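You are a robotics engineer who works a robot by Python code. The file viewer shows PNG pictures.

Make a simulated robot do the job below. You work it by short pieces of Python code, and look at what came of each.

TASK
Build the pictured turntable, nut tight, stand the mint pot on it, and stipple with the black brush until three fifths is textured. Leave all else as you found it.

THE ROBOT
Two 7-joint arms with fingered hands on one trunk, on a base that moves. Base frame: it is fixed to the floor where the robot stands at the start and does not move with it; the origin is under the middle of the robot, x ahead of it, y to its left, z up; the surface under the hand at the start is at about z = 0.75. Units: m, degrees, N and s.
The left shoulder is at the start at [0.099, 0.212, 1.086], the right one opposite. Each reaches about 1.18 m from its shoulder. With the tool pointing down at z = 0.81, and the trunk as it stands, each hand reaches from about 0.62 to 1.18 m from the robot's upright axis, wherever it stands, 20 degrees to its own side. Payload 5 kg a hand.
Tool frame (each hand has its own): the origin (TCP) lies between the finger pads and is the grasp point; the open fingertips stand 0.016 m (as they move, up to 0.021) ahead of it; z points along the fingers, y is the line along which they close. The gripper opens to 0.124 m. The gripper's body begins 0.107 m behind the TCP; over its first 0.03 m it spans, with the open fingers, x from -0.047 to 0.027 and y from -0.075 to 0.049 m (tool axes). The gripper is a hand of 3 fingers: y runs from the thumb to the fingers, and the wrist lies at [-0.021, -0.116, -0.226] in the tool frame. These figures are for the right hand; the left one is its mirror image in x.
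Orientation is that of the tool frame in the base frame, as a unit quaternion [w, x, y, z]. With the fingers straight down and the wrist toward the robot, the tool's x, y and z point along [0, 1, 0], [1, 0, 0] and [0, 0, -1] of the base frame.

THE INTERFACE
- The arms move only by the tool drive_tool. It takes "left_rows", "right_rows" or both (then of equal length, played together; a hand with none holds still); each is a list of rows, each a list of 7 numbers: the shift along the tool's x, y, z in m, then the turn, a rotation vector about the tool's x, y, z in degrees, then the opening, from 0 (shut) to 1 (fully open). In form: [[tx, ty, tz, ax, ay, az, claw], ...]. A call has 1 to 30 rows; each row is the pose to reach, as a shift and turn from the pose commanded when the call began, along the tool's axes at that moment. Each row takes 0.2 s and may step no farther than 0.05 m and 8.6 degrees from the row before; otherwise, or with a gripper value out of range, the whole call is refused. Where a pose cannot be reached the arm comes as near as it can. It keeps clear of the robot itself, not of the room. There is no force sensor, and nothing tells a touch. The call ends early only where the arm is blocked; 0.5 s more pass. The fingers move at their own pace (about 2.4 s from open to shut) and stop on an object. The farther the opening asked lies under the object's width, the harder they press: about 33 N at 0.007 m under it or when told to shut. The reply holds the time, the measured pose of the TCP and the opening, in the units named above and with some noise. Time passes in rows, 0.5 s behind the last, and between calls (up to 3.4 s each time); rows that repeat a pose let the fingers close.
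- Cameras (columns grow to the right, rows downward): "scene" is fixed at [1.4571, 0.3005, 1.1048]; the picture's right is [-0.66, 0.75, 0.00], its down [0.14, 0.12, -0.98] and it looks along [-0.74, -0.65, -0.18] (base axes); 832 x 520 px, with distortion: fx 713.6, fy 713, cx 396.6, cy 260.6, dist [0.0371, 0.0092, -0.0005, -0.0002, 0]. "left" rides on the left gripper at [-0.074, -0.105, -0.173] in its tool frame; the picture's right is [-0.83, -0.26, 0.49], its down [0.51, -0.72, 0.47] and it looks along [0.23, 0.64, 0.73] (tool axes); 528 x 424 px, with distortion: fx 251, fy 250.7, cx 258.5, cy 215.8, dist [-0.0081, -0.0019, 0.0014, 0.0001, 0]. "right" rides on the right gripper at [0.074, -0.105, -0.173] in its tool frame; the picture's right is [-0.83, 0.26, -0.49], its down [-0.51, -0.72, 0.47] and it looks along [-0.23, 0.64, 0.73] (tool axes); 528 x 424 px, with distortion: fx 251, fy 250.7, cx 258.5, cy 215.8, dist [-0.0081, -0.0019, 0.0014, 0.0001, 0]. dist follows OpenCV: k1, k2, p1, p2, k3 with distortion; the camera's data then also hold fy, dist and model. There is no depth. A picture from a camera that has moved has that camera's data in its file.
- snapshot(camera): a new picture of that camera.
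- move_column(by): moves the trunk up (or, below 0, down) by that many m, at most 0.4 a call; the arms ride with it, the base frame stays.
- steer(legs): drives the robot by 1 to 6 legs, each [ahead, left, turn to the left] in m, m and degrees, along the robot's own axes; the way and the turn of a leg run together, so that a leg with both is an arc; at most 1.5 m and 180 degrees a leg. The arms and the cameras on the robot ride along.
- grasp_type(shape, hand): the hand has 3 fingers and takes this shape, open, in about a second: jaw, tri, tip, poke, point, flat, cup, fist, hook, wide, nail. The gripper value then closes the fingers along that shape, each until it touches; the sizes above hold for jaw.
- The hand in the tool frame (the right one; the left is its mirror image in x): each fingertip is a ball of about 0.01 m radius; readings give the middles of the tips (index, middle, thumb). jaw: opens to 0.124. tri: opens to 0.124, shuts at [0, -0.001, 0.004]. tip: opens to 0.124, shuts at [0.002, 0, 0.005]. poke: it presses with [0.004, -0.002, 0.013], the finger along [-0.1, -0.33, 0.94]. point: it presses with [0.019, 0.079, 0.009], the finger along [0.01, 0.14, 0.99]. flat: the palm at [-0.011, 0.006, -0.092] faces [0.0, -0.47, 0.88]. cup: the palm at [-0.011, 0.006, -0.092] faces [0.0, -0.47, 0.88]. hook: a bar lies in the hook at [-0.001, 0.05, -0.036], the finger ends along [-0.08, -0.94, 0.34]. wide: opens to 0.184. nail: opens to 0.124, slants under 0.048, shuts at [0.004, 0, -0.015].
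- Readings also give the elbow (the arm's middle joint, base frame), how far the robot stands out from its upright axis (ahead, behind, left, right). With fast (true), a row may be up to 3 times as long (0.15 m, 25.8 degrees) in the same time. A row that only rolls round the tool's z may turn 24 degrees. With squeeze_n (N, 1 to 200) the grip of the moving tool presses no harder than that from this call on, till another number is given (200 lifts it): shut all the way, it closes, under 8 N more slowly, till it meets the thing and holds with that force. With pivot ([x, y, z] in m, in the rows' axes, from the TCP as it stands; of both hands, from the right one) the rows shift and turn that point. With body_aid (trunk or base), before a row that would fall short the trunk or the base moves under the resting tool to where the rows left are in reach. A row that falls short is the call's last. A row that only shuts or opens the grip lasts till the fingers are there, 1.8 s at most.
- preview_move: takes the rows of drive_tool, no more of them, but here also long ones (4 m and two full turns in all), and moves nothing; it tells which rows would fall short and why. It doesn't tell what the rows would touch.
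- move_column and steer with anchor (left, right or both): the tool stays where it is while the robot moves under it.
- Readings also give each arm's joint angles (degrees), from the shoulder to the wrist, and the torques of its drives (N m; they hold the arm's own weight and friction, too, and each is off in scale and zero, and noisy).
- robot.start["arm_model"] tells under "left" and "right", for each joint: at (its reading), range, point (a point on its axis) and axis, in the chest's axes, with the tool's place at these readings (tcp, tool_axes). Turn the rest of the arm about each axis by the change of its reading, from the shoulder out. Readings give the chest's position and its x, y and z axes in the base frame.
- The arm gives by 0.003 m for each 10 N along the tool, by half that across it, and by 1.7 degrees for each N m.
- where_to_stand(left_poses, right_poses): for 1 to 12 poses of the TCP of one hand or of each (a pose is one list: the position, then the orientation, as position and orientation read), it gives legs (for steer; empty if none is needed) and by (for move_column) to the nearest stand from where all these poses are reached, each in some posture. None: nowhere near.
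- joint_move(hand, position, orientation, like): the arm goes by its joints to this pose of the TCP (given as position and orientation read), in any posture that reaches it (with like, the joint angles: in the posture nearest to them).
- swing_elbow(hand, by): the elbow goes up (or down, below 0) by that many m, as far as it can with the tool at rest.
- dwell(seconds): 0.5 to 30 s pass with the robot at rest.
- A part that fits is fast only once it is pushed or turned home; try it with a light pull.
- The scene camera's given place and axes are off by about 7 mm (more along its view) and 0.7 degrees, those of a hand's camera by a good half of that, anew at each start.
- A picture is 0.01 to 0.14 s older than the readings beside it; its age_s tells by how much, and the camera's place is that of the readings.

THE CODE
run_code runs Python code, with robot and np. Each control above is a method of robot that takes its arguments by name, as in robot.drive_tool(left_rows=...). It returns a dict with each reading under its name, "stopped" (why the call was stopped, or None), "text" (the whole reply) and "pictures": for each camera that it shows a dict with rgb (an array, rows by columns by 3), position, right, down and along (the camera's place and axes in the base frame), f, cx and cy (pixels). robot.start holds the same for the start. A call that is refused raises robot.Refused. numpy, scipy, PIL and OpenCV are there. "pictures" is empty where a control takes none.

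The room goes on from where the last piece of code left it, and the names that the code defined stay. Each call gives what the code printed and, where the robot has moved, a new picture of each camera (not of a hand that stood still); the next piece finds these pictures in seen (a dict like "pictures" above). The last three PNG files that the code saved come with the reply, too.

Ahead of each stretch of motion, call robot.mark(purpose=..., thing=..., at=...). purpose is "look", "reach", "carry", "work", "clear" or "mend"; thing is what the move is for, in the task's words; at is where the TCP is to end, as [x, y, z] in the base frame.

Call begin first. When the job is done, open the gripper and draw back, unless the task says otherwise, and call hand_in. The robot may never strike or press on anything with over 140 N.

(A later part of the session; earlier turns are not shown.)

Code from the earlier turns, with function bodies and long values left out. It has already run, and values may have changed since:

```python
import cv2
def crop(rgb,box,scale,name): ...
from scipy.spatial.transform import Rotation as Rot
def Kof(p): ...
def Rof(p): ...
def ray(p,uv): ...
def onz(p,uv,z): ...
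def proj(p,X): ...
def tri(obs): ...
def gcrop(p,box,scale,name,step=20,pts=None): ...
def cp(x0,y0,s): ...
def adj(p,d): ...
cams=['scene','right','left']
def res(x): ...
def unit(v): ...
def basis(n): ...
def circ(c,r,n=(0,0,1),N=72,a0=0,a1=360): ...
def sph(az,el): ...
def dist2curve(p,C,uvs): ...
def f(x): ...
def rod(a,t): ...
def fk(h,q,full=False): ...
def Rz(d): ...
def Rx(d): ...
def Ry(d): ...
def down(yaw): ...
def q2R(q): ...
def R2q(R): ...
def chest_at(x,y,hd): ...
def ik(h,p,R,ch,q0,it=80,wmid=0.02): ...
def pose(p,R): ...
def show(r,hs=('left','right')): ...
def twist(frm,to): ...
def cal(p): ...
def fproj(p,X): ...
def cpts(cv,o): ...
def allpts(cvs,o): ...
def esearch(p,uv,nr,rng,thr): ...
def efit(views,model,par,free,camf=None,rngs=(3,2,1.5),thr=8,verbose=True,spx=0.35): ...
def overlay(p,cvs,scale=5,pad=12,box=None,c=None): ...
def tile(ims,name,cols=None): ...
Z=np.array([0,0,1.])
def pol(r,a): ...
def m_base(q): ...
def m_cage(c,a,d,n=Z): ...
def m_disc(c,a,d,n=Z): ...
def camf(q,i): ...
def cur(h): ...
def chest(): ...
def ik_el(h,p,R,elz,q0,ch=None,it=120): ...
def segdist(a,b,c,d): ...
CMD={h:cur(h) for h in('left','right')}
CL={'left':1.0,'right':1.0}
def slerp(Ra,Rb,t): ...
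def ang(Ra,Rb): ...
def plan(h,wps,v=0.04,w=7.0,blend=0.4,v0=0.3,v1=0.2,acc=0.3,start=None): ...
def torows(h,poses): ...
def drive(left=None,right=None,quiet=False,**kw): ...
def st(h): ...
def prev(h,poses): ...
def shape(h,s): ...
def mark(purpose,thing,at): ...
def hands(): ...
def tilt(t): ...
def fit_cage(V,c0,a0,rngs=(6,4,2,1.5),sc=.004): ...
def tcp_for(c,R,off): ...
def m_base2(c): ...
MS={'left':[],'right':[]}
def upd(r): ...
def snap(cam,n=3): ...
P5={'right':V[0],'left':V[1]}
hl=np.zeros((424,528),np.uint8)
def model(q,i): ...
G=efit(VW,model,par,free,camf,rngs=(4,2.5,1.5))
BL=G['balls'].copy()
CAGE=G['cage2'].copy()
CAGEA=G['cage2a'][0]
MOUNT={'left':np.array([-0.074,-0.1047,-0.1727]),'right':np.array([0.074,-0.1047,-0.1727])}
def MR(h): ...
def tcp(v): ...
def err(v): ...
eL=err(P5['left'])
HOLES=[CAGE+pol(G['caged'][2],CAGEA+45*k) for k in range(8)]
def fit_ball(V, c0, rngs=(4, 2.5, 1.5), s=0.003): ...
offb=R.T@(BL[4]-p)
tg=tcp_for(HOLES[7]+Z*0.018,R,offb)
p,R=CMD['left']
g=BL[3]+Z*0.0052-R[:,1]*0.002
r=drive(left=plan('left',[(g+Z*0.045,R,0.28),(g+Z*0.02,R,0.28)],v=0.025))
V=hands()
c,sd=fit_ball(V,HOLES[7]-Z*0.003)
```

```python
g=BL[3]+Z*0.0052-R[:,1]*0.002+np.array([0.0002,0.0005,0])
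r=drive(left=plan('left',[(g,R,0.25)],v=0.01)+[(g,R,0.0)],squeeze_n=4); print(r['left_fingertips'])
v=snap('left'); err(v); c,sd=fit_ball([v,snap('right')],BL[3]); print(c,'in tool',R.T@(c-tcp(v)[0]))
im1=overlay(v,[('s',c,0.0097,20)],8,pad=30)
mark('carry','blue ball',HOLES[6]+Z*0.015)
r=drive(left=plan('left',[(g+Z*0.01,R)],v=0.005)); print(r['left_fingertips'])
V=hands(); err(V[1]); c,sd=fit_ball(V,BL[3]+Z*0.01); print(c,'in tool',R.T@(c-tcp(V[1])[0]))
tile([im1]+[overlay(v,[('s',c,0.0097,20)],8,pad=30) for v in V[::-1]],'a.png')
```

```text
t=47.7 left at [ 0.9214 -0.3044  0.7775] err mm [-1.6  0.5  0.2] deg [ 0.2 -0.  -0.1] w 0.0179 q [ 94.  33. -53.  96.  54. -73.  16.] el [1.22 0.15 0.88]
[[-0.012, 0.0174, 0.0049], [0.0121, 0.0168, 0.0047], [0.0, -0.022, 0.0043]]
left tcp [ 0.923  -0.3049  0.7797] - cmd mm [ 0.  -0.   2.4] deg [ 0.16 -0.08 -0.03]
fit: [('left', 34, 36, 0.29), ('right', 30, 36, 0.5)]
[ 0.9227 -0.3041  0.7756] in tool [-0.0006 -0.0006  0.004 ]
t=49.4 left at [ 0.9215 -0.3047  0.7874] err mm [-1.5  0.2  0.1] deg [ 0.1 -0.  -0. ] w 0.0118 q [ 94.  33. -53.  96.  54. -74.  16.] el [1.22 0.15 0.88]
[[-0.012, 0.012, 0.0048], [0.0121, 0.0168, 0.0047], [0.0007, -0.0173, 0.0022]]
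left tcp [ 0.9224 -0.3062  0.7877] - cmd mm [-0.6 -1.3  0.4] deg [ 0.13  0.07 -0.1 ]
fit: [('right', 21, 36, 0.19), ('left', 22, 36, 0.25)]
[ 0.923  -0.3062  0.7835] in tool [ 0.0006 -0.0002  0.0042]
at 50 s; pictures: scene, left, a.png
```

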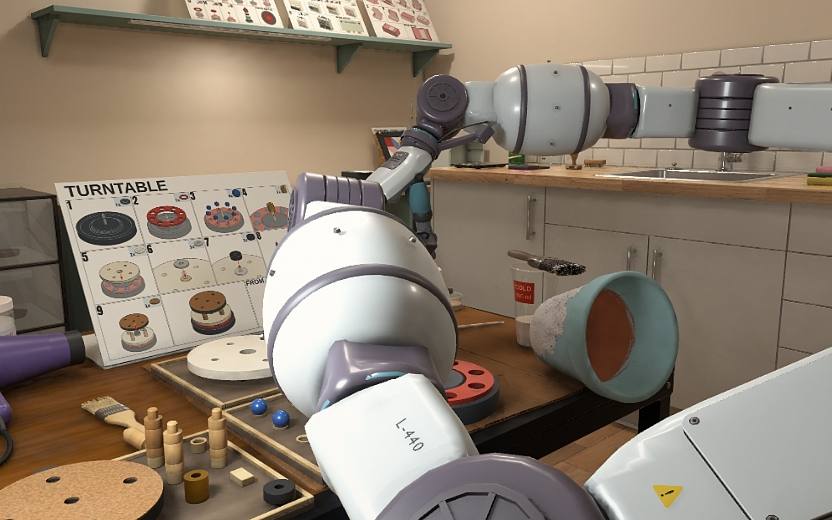

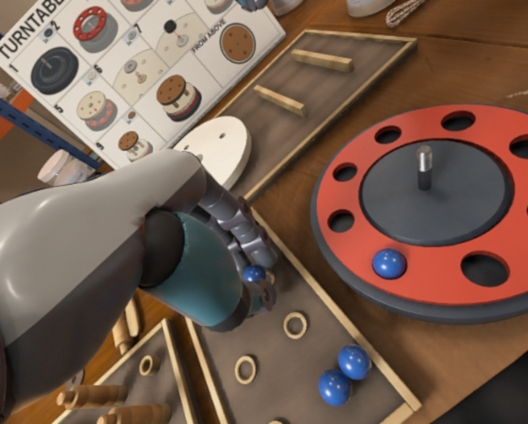

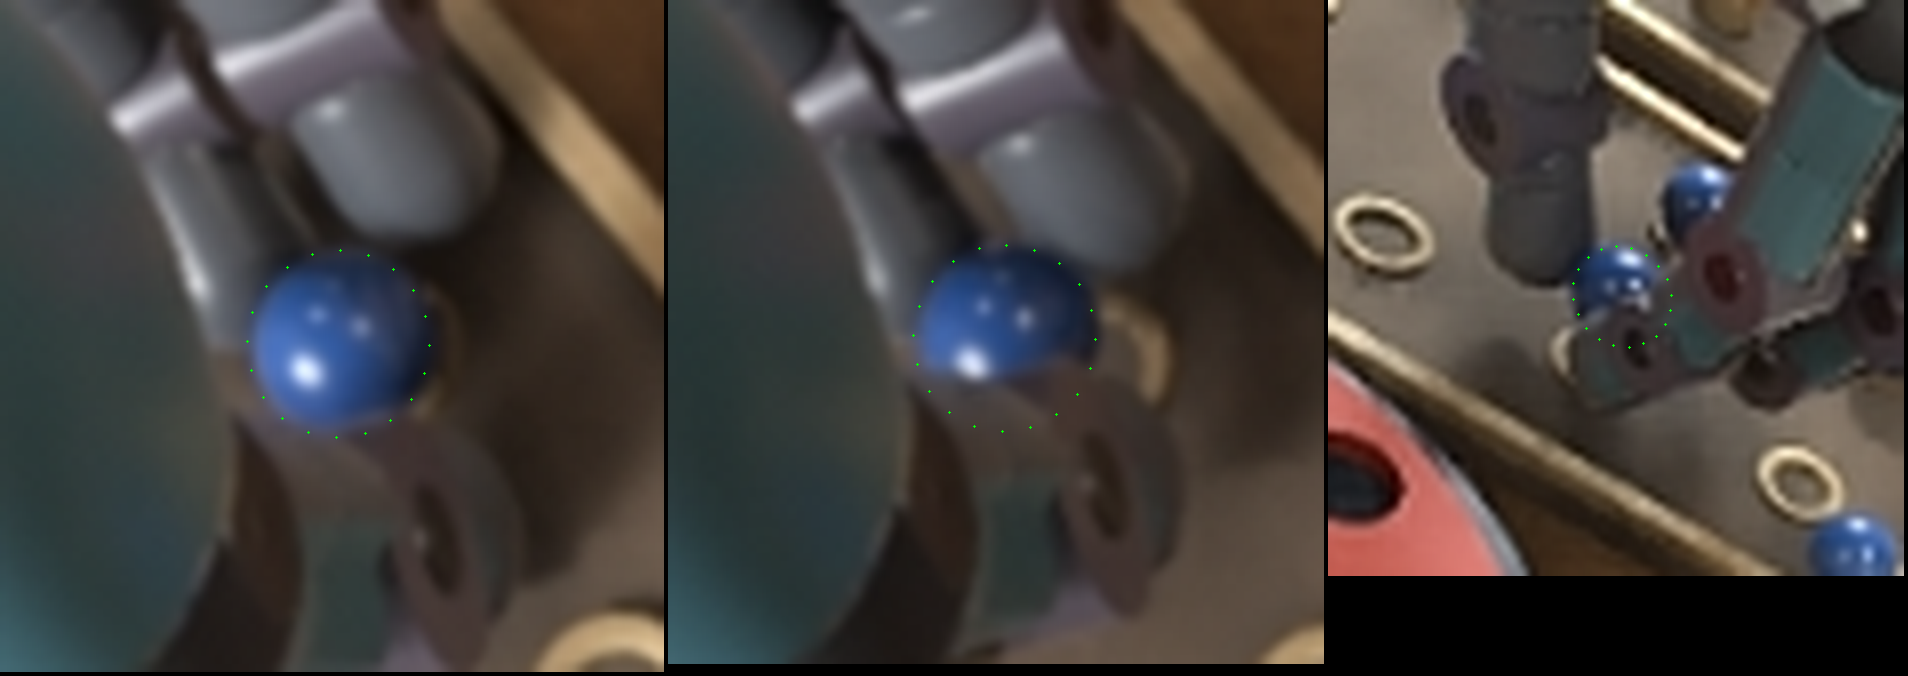

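```python
offb=np.array([0.0003,0.0,0.0042])
def blue_in_hand(v):
    a=v['rgb'].astype(int)[255:290,238:272]; m=(a[...,2]>a[...,0]+25)&(a[...,2]>a[...,1]+15); ys,xs=np.nonzero(m)
    return int(m.sum()),(round(xs.mean()+238,1),round(ys.mean()+255,1)) if m.sum() else None
print(blue_in_hand(V[1]))
def carry_ball(k,yaw,zc=0.812):
    p,R=CMD['left']; R2=down(yaw); tg=tcp_for(HOLES[k]+Z*0.0122,R2,offb)
    mark('carry','blue ball',tg)
    r=drive(left=plan('left',[(np.r_[p[:2],zc+0.004],R),(np.r_[tg[:2],zc+0.004],R2),(tg,R2)],v=0.03,blend=0.45,v1=0.1,acc=0.25))
    V=hands(); err(V[1]); n=blue_in_hand(V[1]); c,sd=fit_ball(V[1:],HOLES[k]+Z*0.0122,s=[.002,.002,.0005])
    print('blue',n,'ball-hole mm',((c-HOLES[k])*1000).round(1),r['left_fingertips']); return V,c
V,c=carry_ball(6,-112)
tile([overlay(v,[('s',c,0.0097,20),('c',HOLES[6],Z,0.0105,'all',20)],8,pad=25) for v in V],'a.png')
```

```text
(261, (np.float64(252.3), np.float64(273.0)))
t=51.4 left at [ 0.8392 -0.2788  0.8027] err mm [-2.6  0.2  1.1] deg [ 0.1  0.1 -0. ] w 0.0115 q [ 95.  28. -55. 102.  50. -78.  24.] el [1.19 0.12 0.88]
left tcp [ 0.8393 -0.2816  0.802 ] - cmd mm [-2.5 -2.7  0.4] deg [ 0.04 -0.04 -0.1 ]
fit: [('left', 22, 36, 0.26)]
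blue (271, (np.float64(252.2), np.float64(273.2))) ball-hole mm [-1.8 -3.  12.3] [[-0.012, 0.012, 0.0048], [0.0121, 0.0168, 0.0047], [0.0007, -0.0173, 0.0022]]
at 52 s; pictures: scene, left, a.png
```

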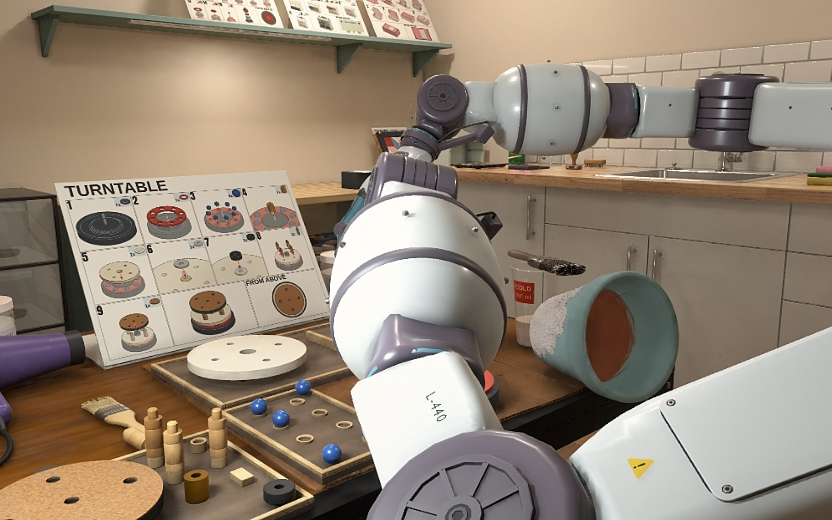

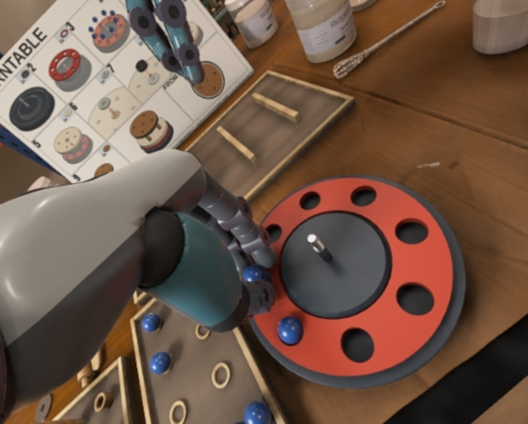

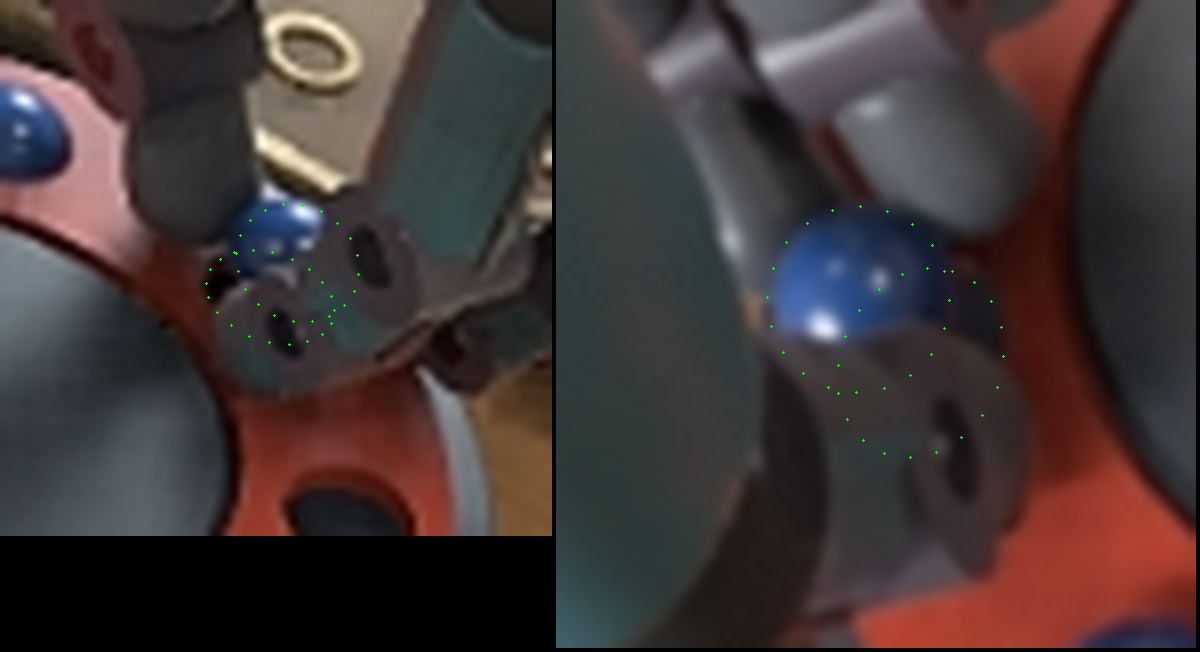

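```python
print(np.array([m[0] for m in MS['left']]))
for i in range(4):
    rr_=robot.snapshot(camera='left'); pp=rr_['pictures']['left']; print(pp['position'],pp['along'],pp['age_s'],[k for k in rr_ if k not in('pictures',)])
def reg(v,cvs,s=.002,sr=.002):
    c0=cal(v)
    q=efit([v],lambda q,i:cvs,dict(d=np.zeros(6)),dict(d=[s]*3+[sr]*3),camf=lambda q,i:adj(c0,q['d']),rngs=(4,2.5,1.5),verbose=False)
    return q['_cams'][0],q['d']
v=snap('left'); v['mask']=hl
c2,d=reg(v,m_cage(CAGE,CAGEA,G['caged'])); print(d[:3]*1000,np.degrees(d[3:]))
X=tcp(v)[0]; Xc=(X-cal(v)['position'])@Rof(cal(v)); print('true tcp - cmd',(c2['position']+Rof(c2)@Xc-CMD['left'][0])*1000); err(v)
```

```text
[[-0.0755 -0.1045 -0.1726]
 [-0.0725 -0.1036 -0.1724]
 [-0.0727 -0.1046 -0.1725]
 [-0.0718 -0.1035 -0.1728]
 [-0.0724 -0.1031 -0.1726]
 [-0.0727 -0.1048 -0.1747]
 [-0.0722 -0.1038 -0.1731]
 [-0.0732 -0.1023 -0.1718]]
[ 0.8102 -0.157   0.9749] [-0.025  -0.6809 -0.7319] 0.041 ['stopped', 'text', 'taken']
[ 0.8102 -0.157   0.9749] [-0.025  -0.6809 -0.7319] 0.027 ['stopped', 'text', 'taken']
[ 0.8102 -0.157   0.9749] [-0.025  -0.6809 -0.7319] 0.024 ['stopped', 'text', 'taken']
[ 0.8102 -0.157   0.9749] [-0.025  -0.6809 -0.7319] 0.034 ['stopped', 'text', 'taken']
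[-0.3583  0.9514 -1.0866] [-0.0354 -0.0082 -0.0141]
true tcp - cmd [-1.1935 -1.7171  1.0066]
left tcp [ 0.8395 -0.2818  0.8022] - cmd mm [-2.3 -2.8  0.5] deg [ 0.03 -0.04 -0.09]
at 54 s; pictures: none, as the robot has not moved
```

```python
def shiftcmd(h,d): CMD[h]=(CMD[h][0]+np.array(d),CMD[h][1])
shiftcmd('left',[-0.001,-0.0015,0.0003])
def release_ball(k,nxt=None,yaw=None,dz=0.0052):
    p,R=CMD['left']; tg=tcp_for(HOLES[k]+Z*0.0115,R,offb)
    rows=[(tg,R,CL['left'])] if np.linalg.norm(tg-p)>0.0012 else []
    drive(left=rows+[(tg,R,0.24)],quiet=True)
    if nxt is None: return
    R2=down(yaw); g=nxt+Z*dz-R2[:,1]*0.001
    mark('reach','blue ball',g)
    drive(left=plan('left',[(np.r_[tg[:2],0.822],R,0.26),(np.r_[g[:2],0.822],R2,0.28),(g,R2,0.25)],v=0.03,blend=0.4,v1=0.1,acc=0.25),quiet=True)
def grip_ball(force=4):
    p,R=CMD['left']; r=drive(left=[(p,R,0.0)],squeeze_n=force,quiet=True); return r
def holes_filled(v):
    c=cal(v); out=[]
    for hh in HOLES:
        u,w=fproj(c,(hh+Z*0.004)[None])[0].round().astype(int)
        a=v['rgb'][max(0,w-4):w+5,max(0,u-4):u+5].astype(int); out.append(int(((a[...,2]>a[...,0]+30)&(a[...,2]>a[...,1]+18)).mean()>0.3) if a.size else -1)
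    return out
release_ball(6,BL[2],-112)
V=hands(); err(V[1]); print(holes_filled(V[0]),blue_in_hand(V[1]))
tile([overlay(v,[('s',BL[2],0.0097,20)],8,pad=30) for v in V],'a.png')
```

```text
left tcp [ 0.9781 -0.3138  0.7844] - cmd mm [ 2.3 -1.2  7. ] deg [-1.05  0.17  0.15]
[0, 0, 0, 0, 0, 0, 1, 1] (357, (np.float64(260.0), np.float64(277.0)))
at 61 s; pictures: scene, left, a.png
```

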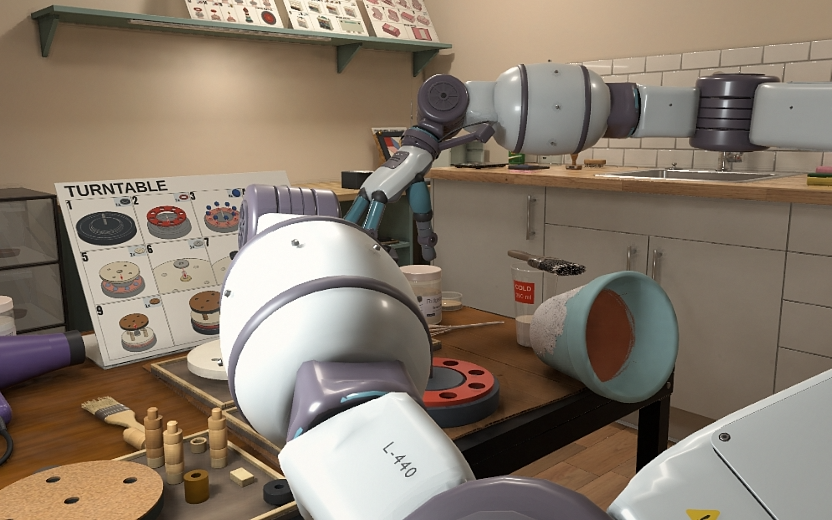

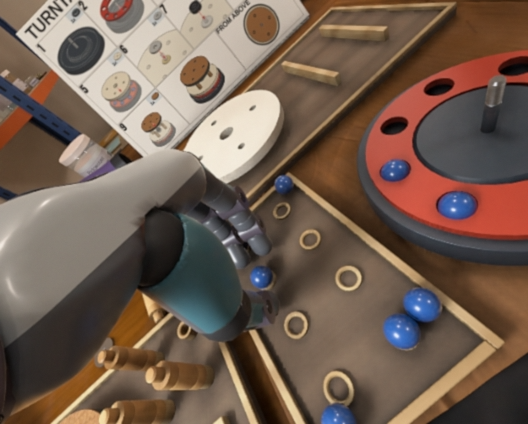

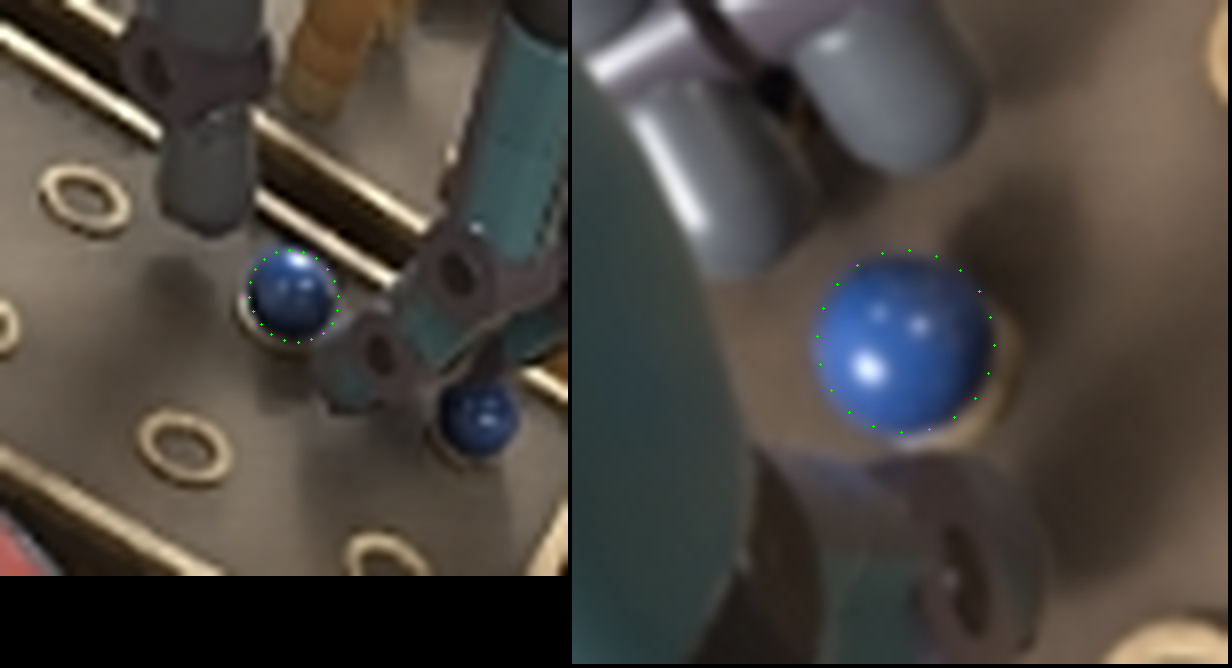

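```python
p,R=CMD['left']; R2=down(-148); g=BL[2]+Z*0.0055-R2[:,1]*0.0005
mark('mend','blue ball',g)
drive(left=plan('left',[(p+Z*0.018,R),(g+Z*0.018,R2,0.23),(g,R2,0.23)],v=0.015,blend=0.4,v1=0.1))
V=hands(); err(V[1]); print(blue_in_hand(V[1]))
for i in (1,2): print(i,fit_ball(V,BL[i])[0]-BL[i])
tile([overlay(v,[('s',BL[2],0.0097,20),('s',BL[1],0.0097,20)],7,pad=30) for v in V],'a.png')
```

```text
t=63.5 left at [ 0.9762 -0.3125  0.7799] err mm [0.4 0.7 2.2] deg [-0.1  0.1  0.4] w 0.0289 q [ 96.  33. -50.  81.  82. -75. -35.] el [1.22 0.14 0.9 ]
left tcp [ 0.9757 -0.3124  0.7784] - cmd mm [-0.2  0.8  0.7] deg [-0.08  0.06  0.25]
(332, (np.float64(254.7), np.float64(276.3)))
fit: [('right', 18, 36, 0.07), ('left', 0, 36, None)]
1 [ 0.0002  0.0014 -0.0002]
fit: [('right', 13, 36, 0.57), ('left', 36, 36, 0.27)]
2 [-0.0006 -0.0011 -0.0038]
at 64 s; pictures: scene, left, a.png
```

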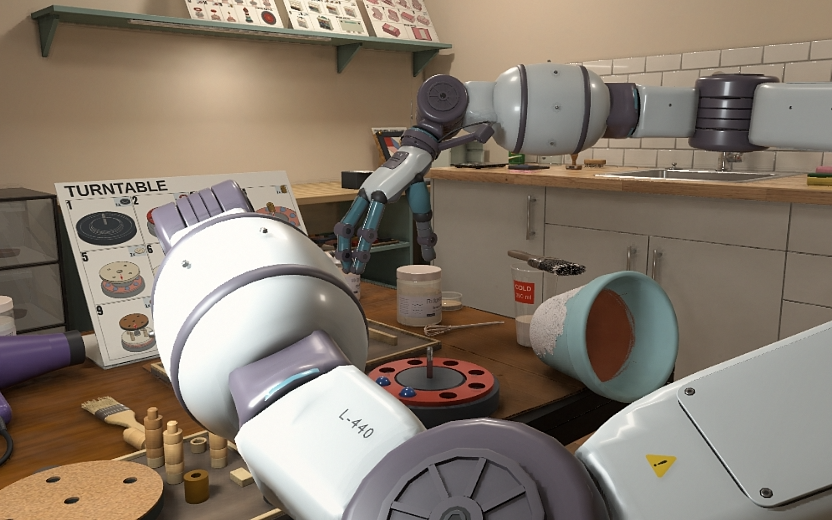

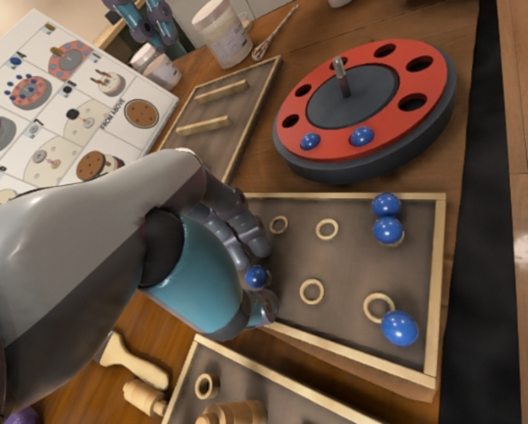

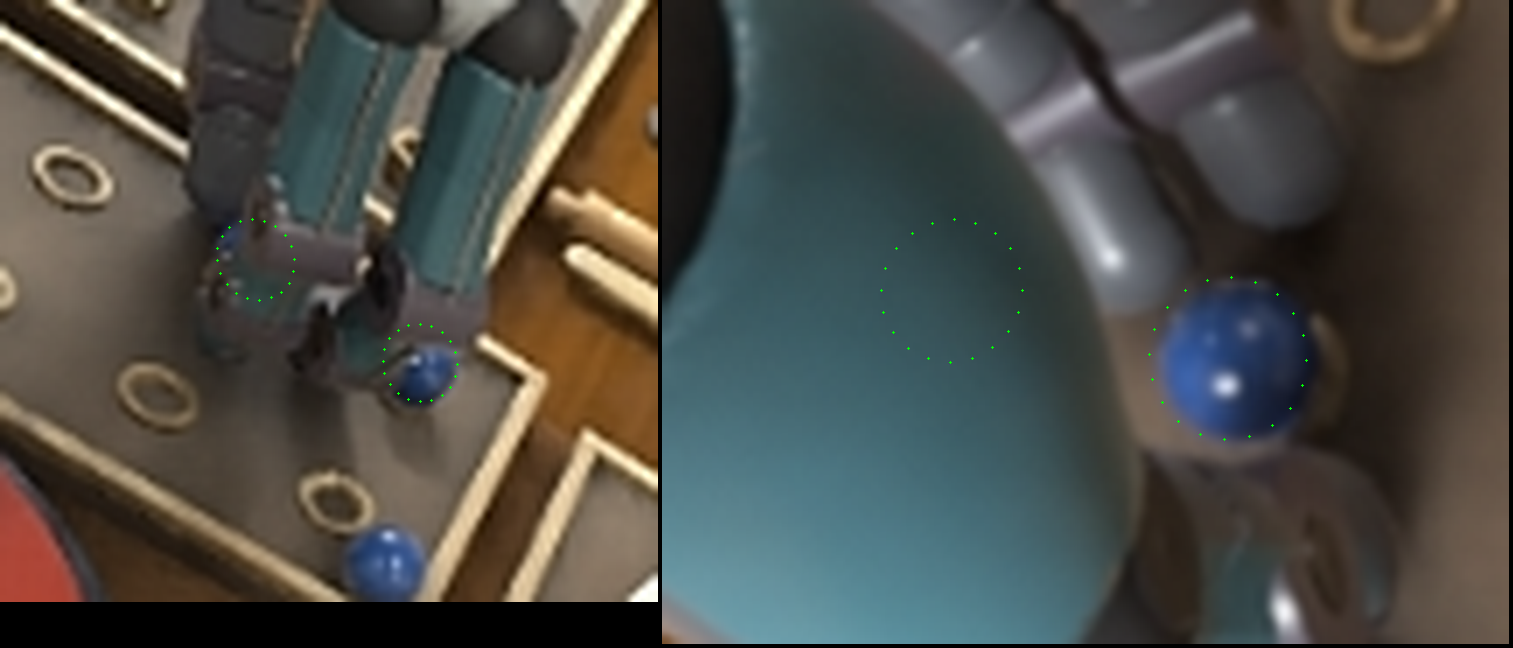

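```python
def ball_in_tool(V):
    # left camera only: ball centre from its silhouette, y held near the pinch line
    v=V[1]; p,R=tcp(v); w=dict(v); a=v['rgb'].astype(float); bl=np.clip((a[...,2]-np.maximum(a[...,0],a[...,1]*0.85))*3,0,150); w['rgb']=np.dstack([bl]*3); w.pop('sm',None); w['mask']=None
    q=efit([w],lambda q,i:[('s',p+R@q['c'],0.0097,36)],dict(c=offb),dict(c=[.0008,.001,.004]),rngs=(5,3,1.5),thr=15,verbose=False); return q['c']*1000
def pick_test():
    p,R=CMD['left']; p=p-Z*0.0006
    drive(left=[(p,R,CL['left']),(p,R,0.0)],squeeze_n=4,quiet=True)
    r=drive(left=plan('left',[(p+Z*0.012,R)],v=0.006),quiet=True)
    V=hands(); print(blue_in_hand(V[1]),'in tool',ball_in_tool(V).round(1),r['left_width'],r['left_fingertips']); return V
V=pick_test()
tile([overlay(v,[('s',tcp(V[1])[0]+tcp(V[1])[1]@offb,0.0097,20)],7,pad=30) for v in V],'a.png')
```

```text
(219, (np.float64(254.2), np.float64(273.4))) in tool [ 0.4 -0.2  7.6] 0.0085 [[-0.0121, 0.0109, 0.0051], [0.0122, 0.0146, 0.006], [0.0001, -0.0193, 0.0039]]
at 69 s; pictures: scene, left, a.png
```

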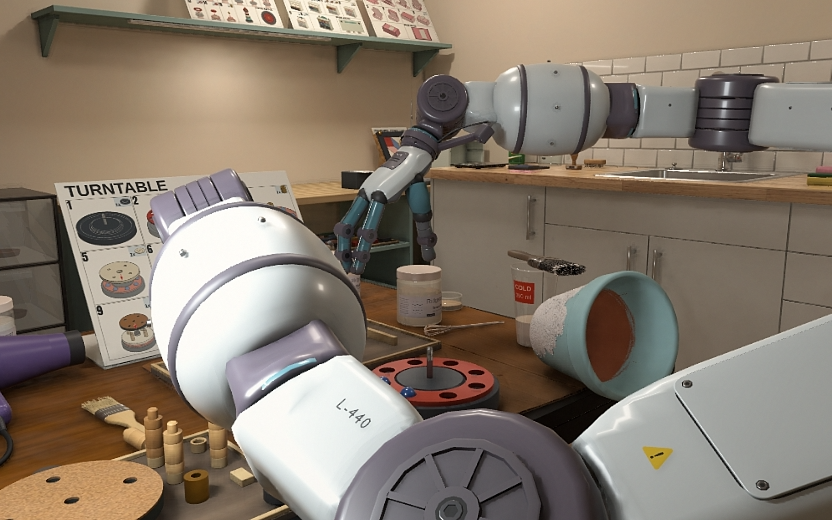

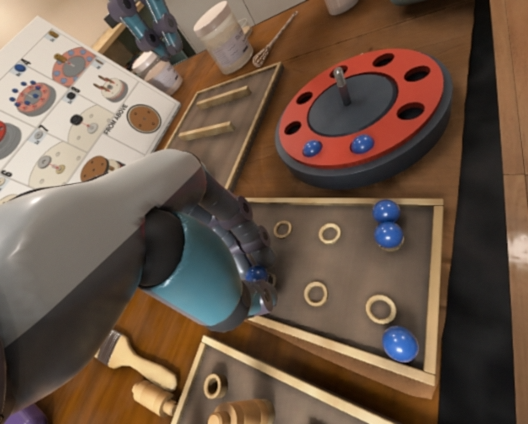

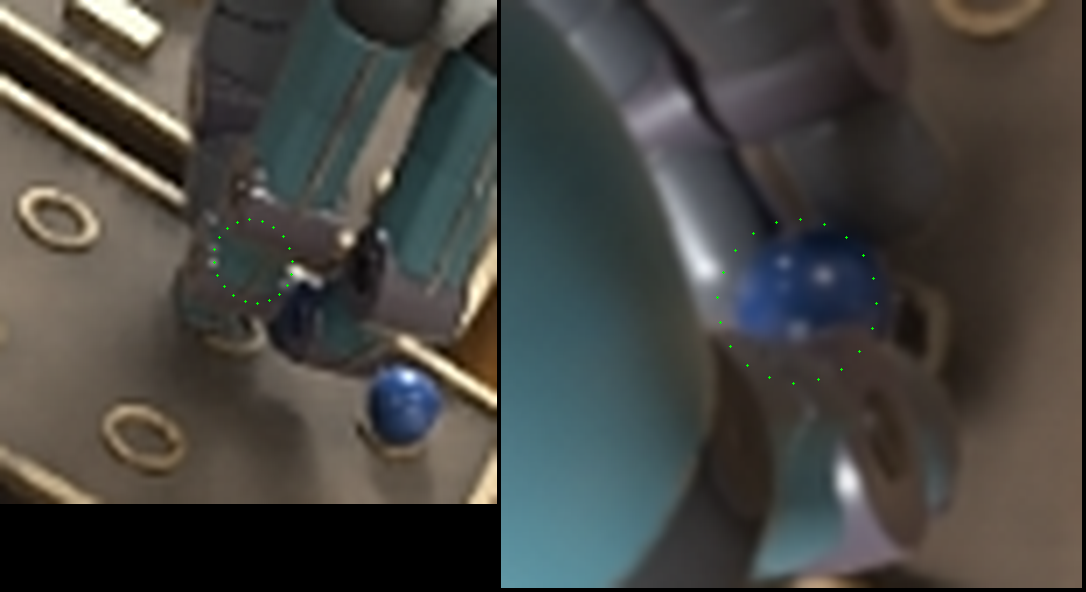

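```python
V=hands(); bt=ball_in_tool(V); print(blue_in_hand(V[1]),bt)
if bt[2]<8.3:
    offb0=offb.copy(); offb=np.array([0.0003,-0.0005,0.0065])
    V,c=carry_ball(5,-135); offb=offb0; print(ball_in_tool(V))
    tile([overlay(v,[('s',c,0.0097,20),('c',HOLES[5],Z,0.0105,'all',20)],8,pad=25) for v in V],'a.png')
```

```text
(199, (np.float64(254.1), np.float64(273.8))) [ 0.4942 -0.3359  7.786 ]
t=74.1 left at [ 0.8028 -0.305   0.8044] err mm [0.2 2.4 0.5] deg [ 0.   0.  -0.4] w 0.0072 q [ 98.  24. -57.  91.  65. -73.  -3.] el [1.16 0.09 0.89]
left tcp [ 0.803  -0.3073  0.805 ] - cmd mm [0.4 0.1 1.1] deg [ 0.13  0.02 -0.26]
fit: [('left', 21, 36, 0.2)]
blue (245, (np.float64(254.7), np.float64(273.8))) ball-hole mm [ 0.4 -0.2 12.2] [[-0.0121, 0.0109, 0.0051], [0.0122, 0.0146, 0.006], [0.0001, -0.0193, 0.0039]]
[ 0.4498 -0.2708  7.5462]
at 74 s; pictures: scene, left, a.png
```

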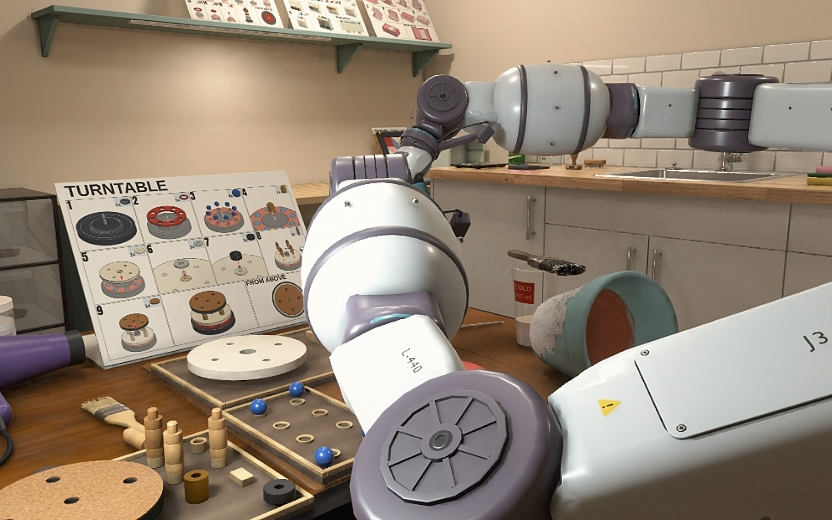

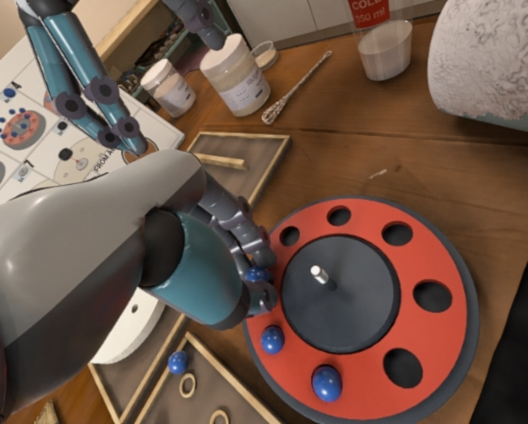

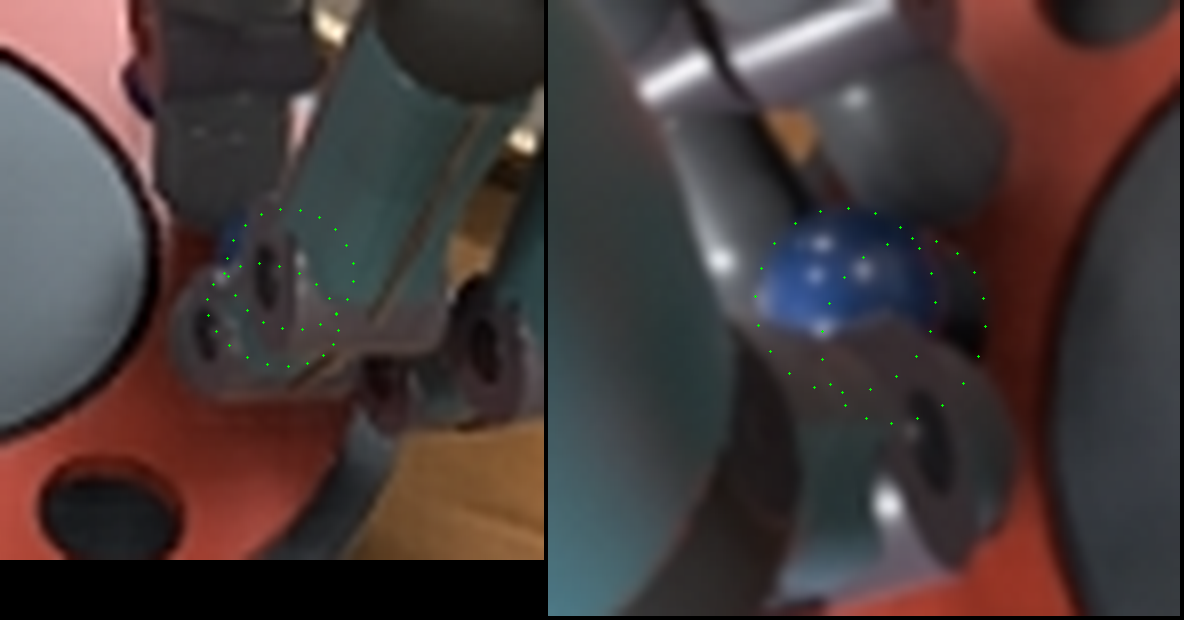

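```python
def release_ball(k,nxt=None,yaw=None,hover=0.80,op=0.17):
    p,R=CMD['left']; tg=tcp_for(HOLES[k]+Z*0.0115,R,offb)
    rows=[(tg,R,CL['left'])] if np.linalg.norm(tg-p)>0.0012 else []
    drive(left=rows+[(tg,R,0.22)],quiet=True,squeeze_n=20)
    if nxt is None: return
    R2=down(yaw); g=nxt-R2[:,1]*0.002
    mark('reach','blue ball',g)
    drive(left=plan('left',[(np.r_[tg[:2],0.826],R,0.22),(np.r_[g[:2],0.826],R2,op),(np.r_[g[:2],hover],R2,op)],v=0.03,blend=0.4,v1=0.15,acc=0.25),quiet=True)
def blobs(v,zz=0.7722,amin=25):
    a=v['rgb'].astype(int); m=((a[...,2]>a[...,0]+35)&(a[...,2]>a[...,1]+22)).astype(np.uint8); m=cv2.morphologyEx(m,cv2.MORPH_CLOSE,np.ones((3,3)))
    n,lab,stt,cen=cv2.connectedComponentsWithStats(m); c=cal(v); out=[]
    for i in range(1,n):
        X=onz(c,cen[i],zz)
        if stt[i,4]>=amin and 0.87<X[0]<1.04 and -0.42<X[1]<-0.16: out.append((X[:2].round(4),int(stt[i,4])))
    return out
release_ball(5,BL[1],-168)
V=hands(); err(V[1]); print(holes_filled(V[0]))
for v in V: print(v['cam'],blobs(v))
print(BL[[0,1,5,6,7]])
```

```text
left tcp [ 0.9727 -0.3601  0.7999] - cmd mm [ 1.   0.4 -0.1] deg [0.22 0.02 0.02]
[0, 0, 0, 0, 0, 1, 1, 1]
right [(array([ 1.0084, -0.2057]), 89), (array([ 0.9243, -0.2123]), 213), (array([ 0.9039, -0.3704]), 73)]
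left [(array([ 0.9272, -0.212 ]), 850), (array([ 1.0098, -0.2056]), 959), (array([ 0.9726, -0.3543]), 54)]
[[ 0.8934 -0.3701  0.7725]
 [ 0.9697 -0.3609  0.7725]
 [ 0.9328 -0.2123  0.7723]
 [ 0.9122 -0.213   0.7724]
 [ 0.9982 -0.2056  0.7721]]
at 81 s; pictures: scene, left
```

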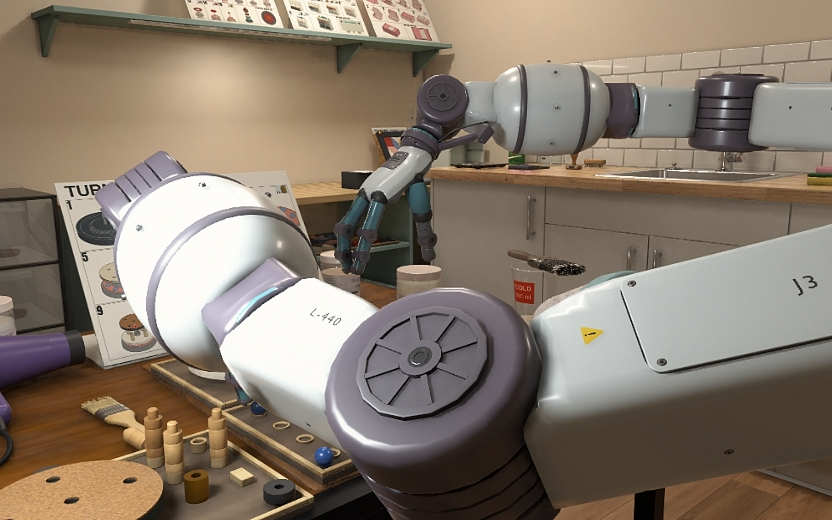

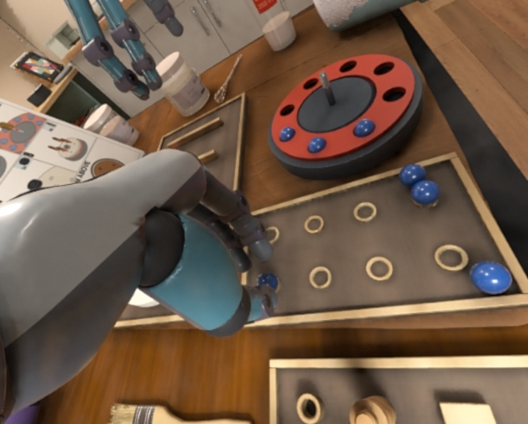

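```python
def pick(c,dz=0.0058,sh=0.002):
    R=CMD['left'][1]; g=np.r_[c[:2],0.7722+dz]-R[:,1]*sh
    drive(left=plan('left',[(g,R)],v=0.012,v1=0.15)+[(g,R,0.0)],squeeze_n=4,quiet=True)
    v=snap('left'); err(v)
    r=drive(left=plan('left',[(g+Z*0.012,R)],v=0.008,v0=0.5,v1=0.5),quiet=True)
    V=hands(); bt=ball_in_tool(V); print(blue_in_hand(V[1]),'in tool',bt.round(1),r['left_width'],r['left_fingertips']); return V,bt
V,bt=pick(BL[1])
if bt[2]<8.3 and blue_in_hand(V[1])[0]>120:
    offb=np.array([0.0003,-0.0002,bt[2]/1000-0.001])
    V,c=carry_ball(4,-150); print(ball_in_tool(V))
```

```text
left tcp [ 0.9735 -0.3599  0.7784] - cmd mm [1.8 0.6 0.4] deg [ 0.27 -0.02  0.19]
(35, (np.float64(253.2), np.float64(274.0))) in tool [-0.2  0.2  7.4] 0.0098 [[-0.0131, 0.0132, 0.0046], [0.0123, 0.0179, 0.0046], [0.0002, -0.0158, 0.0038]]
at 87 s; pictures: scene, left
```

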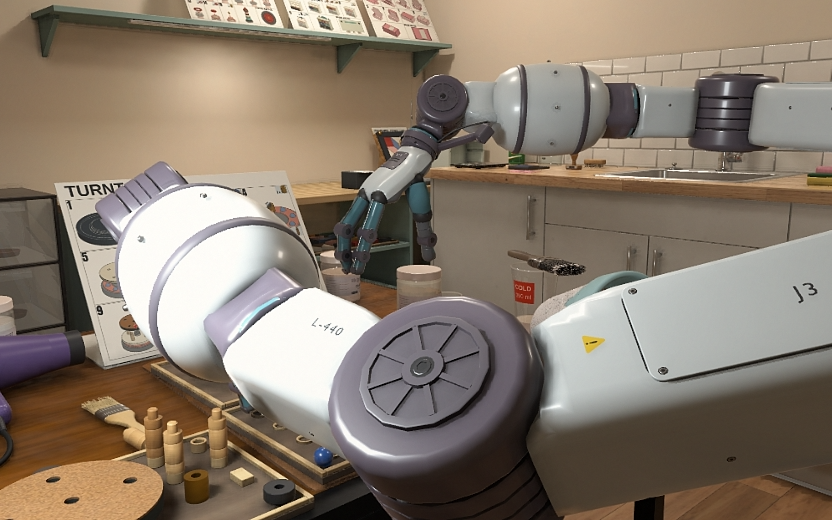

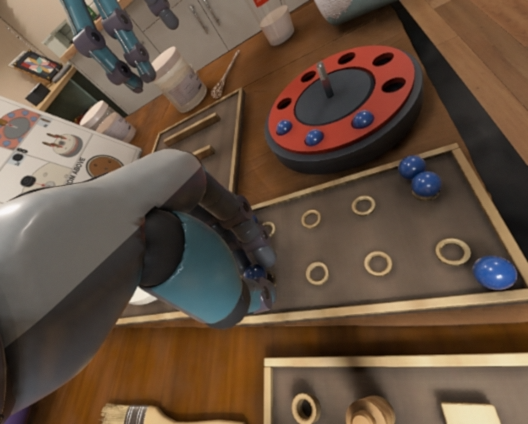

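```python
offb=np.array([0.0002,0.0,0.0064])
V,c=carry_ball(4,-150); print(ball_in_tool(V))
def release_ball(k,nxt=None,R2=None,hover=0.80,op=0.17,zt=0.826):
    p,R=CMD['left']; tg=tcp_for(HOLES[k]+Z*0.0115,R,offb); tg[2]=max(tg[2],0.8015)
    rows=[(tg,R,CL['left'])] if np.linalg.norm(tg-p)>0.0012 else []
    drive(left=rows+[(tg,R,0.22)],quiet=True,squeeze_n=20)
    if nxt is None: return
    g=np.r_[nxt[:2],0.7722]-R2@np.array([0,0.002,0.0065])
    mark('reach','blue ball',g)
    drive(left=plan('left',[(np.r_[tg[:2],zt],R,0.22),(np.r_[g[:2],zt],R2,op),(np.r_[g[:2],hover],R2,op)],v=0.03,blend=0.35,v1=0.15,acc=0.25),quiet=True)
if np.linalg.norm((c-HOLES[4])[:2])<0.003:
    v=snap('right'); c1,sd=fit_ball([v],np.array([0.903,-0.370,0.7723]),s=[.003,.003,.0001]); print(c1)
    release_ball(4,c1,down(-175)@Rx(-8))
    V=hands(); err(V[1]); print(holes_filled(V[0]))
    for v in V: print(v['cam'],blobs(v,amin=10))
    tile([overlay(v,[('s',c1,0.0097,20)],7,pad=30) for v in V],'a.png')
```

```text
t=89.4 left at [ 0.7542 -0.2988  0.8031] err mm [-1.5  0.8 -0.7] deg [ 0.1  0.2 -0. ] w 0.0122 q [100.  20. -57.  87.  73. -74. -17.] el [1.13 0.07 0.9 ]
left tcp [ 0.757  -0.2997  0.8045] - cmd mm [ 1.3 -0.2  0.6] deg [ 0.23  0.24 -0.01]
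fit: [('left', 16, 36, 0.22)]
blue (184, (np.float64(252.2), np.float64(272.8))) ball-hole mm [ 0.1 -1.2 12.2] [[-0.0116, 0.0122, 0.0039], [0.0116, 0.0166, 0.0046], [-0.0004, -0.0159, 0.0027]]
[0.0374 0.319  5.4875]
fit: [('right', 35, 36, 0.3)]
[ 0.905  -0.3715  0.7723]
left tcp [ 0.9073 -0.3709  0.802 ] - cmd mm [-0.6  0.3  2. ] deg [-0.15 -0.12 -0.16]
[0, 0, 0, 0, 1, 1, 1, 1]
right [(array([ 1.0096, -0.206 ]), 95), (array([ 0.9245, -0.2123]), 203)]
left [(array([ 0.9261, -0.2114]), 1412), (array([ 0.9033, -0.3674]), 124)]
at 94 s; pictures: scene, left, a.png
```

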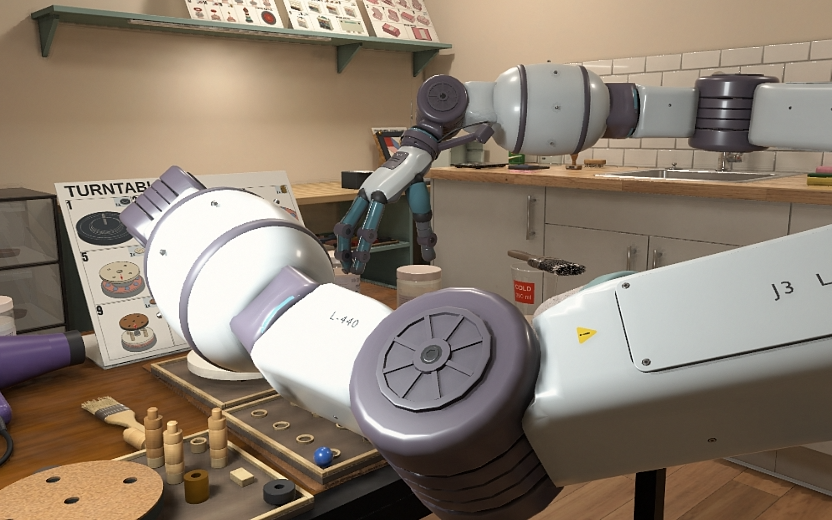

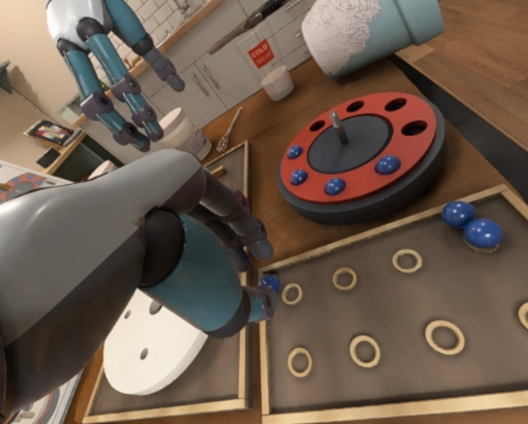

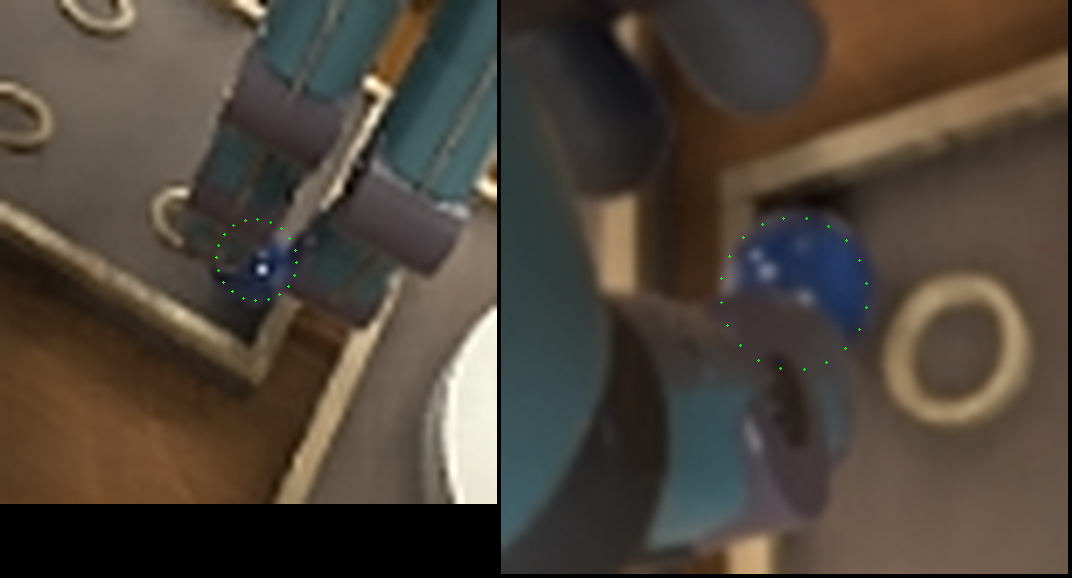

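```python
def pick(c,dz=0.0063,sh=0.002):
    R=CMD['left'][1]; g=np.r_[c[:2],0.7722]-R@np.array([0,sh,dz])
    drive(left=plan('left',[(g,R)],v=0.012,v1=0.15)+[(g,R,0.0)],squeeze_n=4,quiet=True)
    v=snap('left'); err(v)
    r=drive(left=plan('left',[(g+Z*0.012,R)],v=0.008,v0=0.5,v1=0.5),quiet=True)
    V=hands(); bt=ball_in_tool(V); ft=np.array(r['left_fingertips']); held=ft[:2,1].mean()-ft[2,1]>0.027
    print(blue_in_hand(V[1]),'in tool',bt.round(1),r['left_width'],r['left_fingertips'],held); return V,bt,held
V,bt,held=pick(c1+[-0.0005,0.0004,0])
tile([overlay(v,[('s',tcp(V[1])[0]+tcp(V[1])[1]@offb,0.0097,20)],7,pad=30) for v in V],'a.png')
if bt[2]<8.3 and held:
    V,c=carry_ball(3,-140,zc=0.845); print(ball_in_tool(V))
```

```text
left tcp [ 0.9081 -0.3713  0.7809] - cmd mm [ 0.7 -0.4  2.7] deg [-0.18 -0.34  0.02]
(44, (np.float64(254.4), np.float64(273.0))) in tool [ 0.2 -0.5 12.2] 0.0053 [[-0.0124, 0.0109, 0.0066], [0.0119, 0.0129, 0.0058], [0.0002, -0.0175, 0.0039]] True
at 99 s; pictures: scene, left, a.png
```

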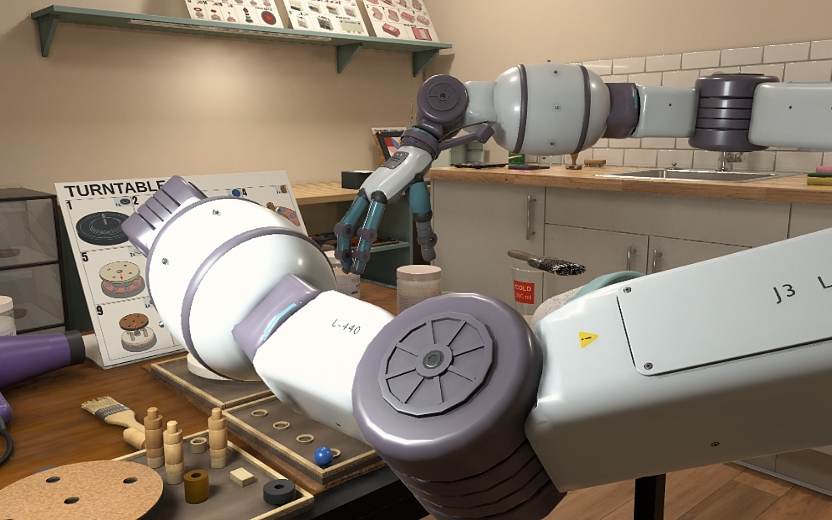

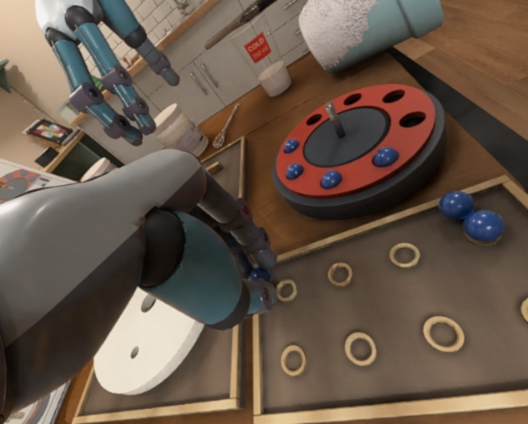

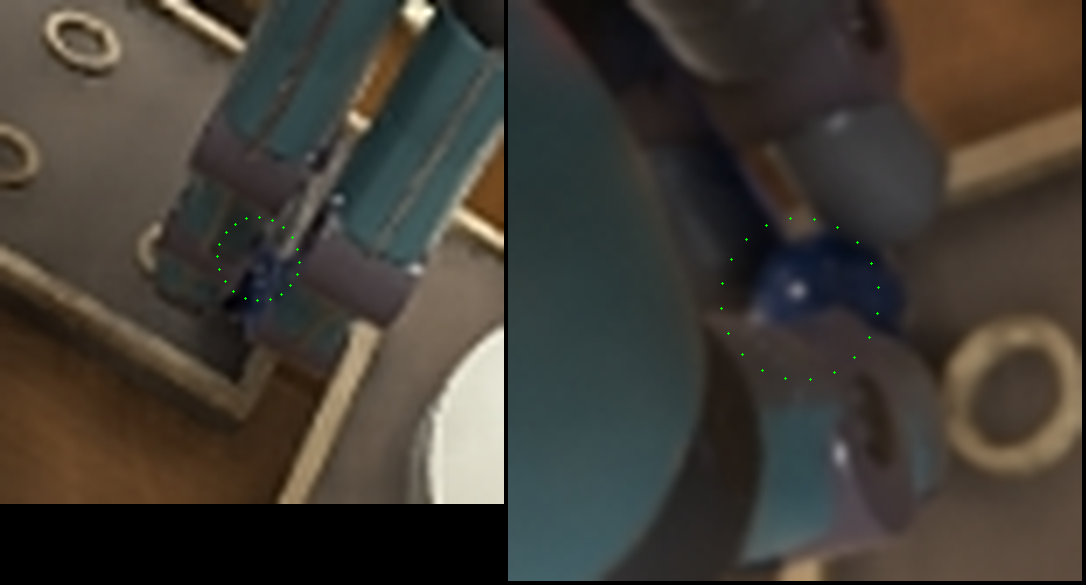

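```python
p,R=CMD['left']; R2=down(-130); ring=BL[3].copy()
g=ring+Z*0.0005-R2@np.array([0.0002,-0.0005,0.0115])
mark('mend','blue ball',g)
drive(left=plan('left',[(g+Z*0.007,R2),(g,R2)],v=0.015,v1=0.15)+[(g,R2,0.18)],quiet=True)
V=hands(); c1,sd=fit_ball(V,ring,s=[.003,.003,.0002]); print(c1-ring); err(V[1])
tile([overlay(v,[('s',c1,0.0097,20)],7,pad=30) for v in V],'a.png')
```

```text
fit: [('right', 25, 36, 0.47), ('left', 30, 36, 0.27)]
[-0.0011  0.0012 -0.0001]
left tcp [ 0.9213 -0.3068  0.783 ] - cmd mm [-0.2  0.7 -1.1] deg [-0.01  0.08  0.03]
at 103 s; pictures: scene, left, a.png
```

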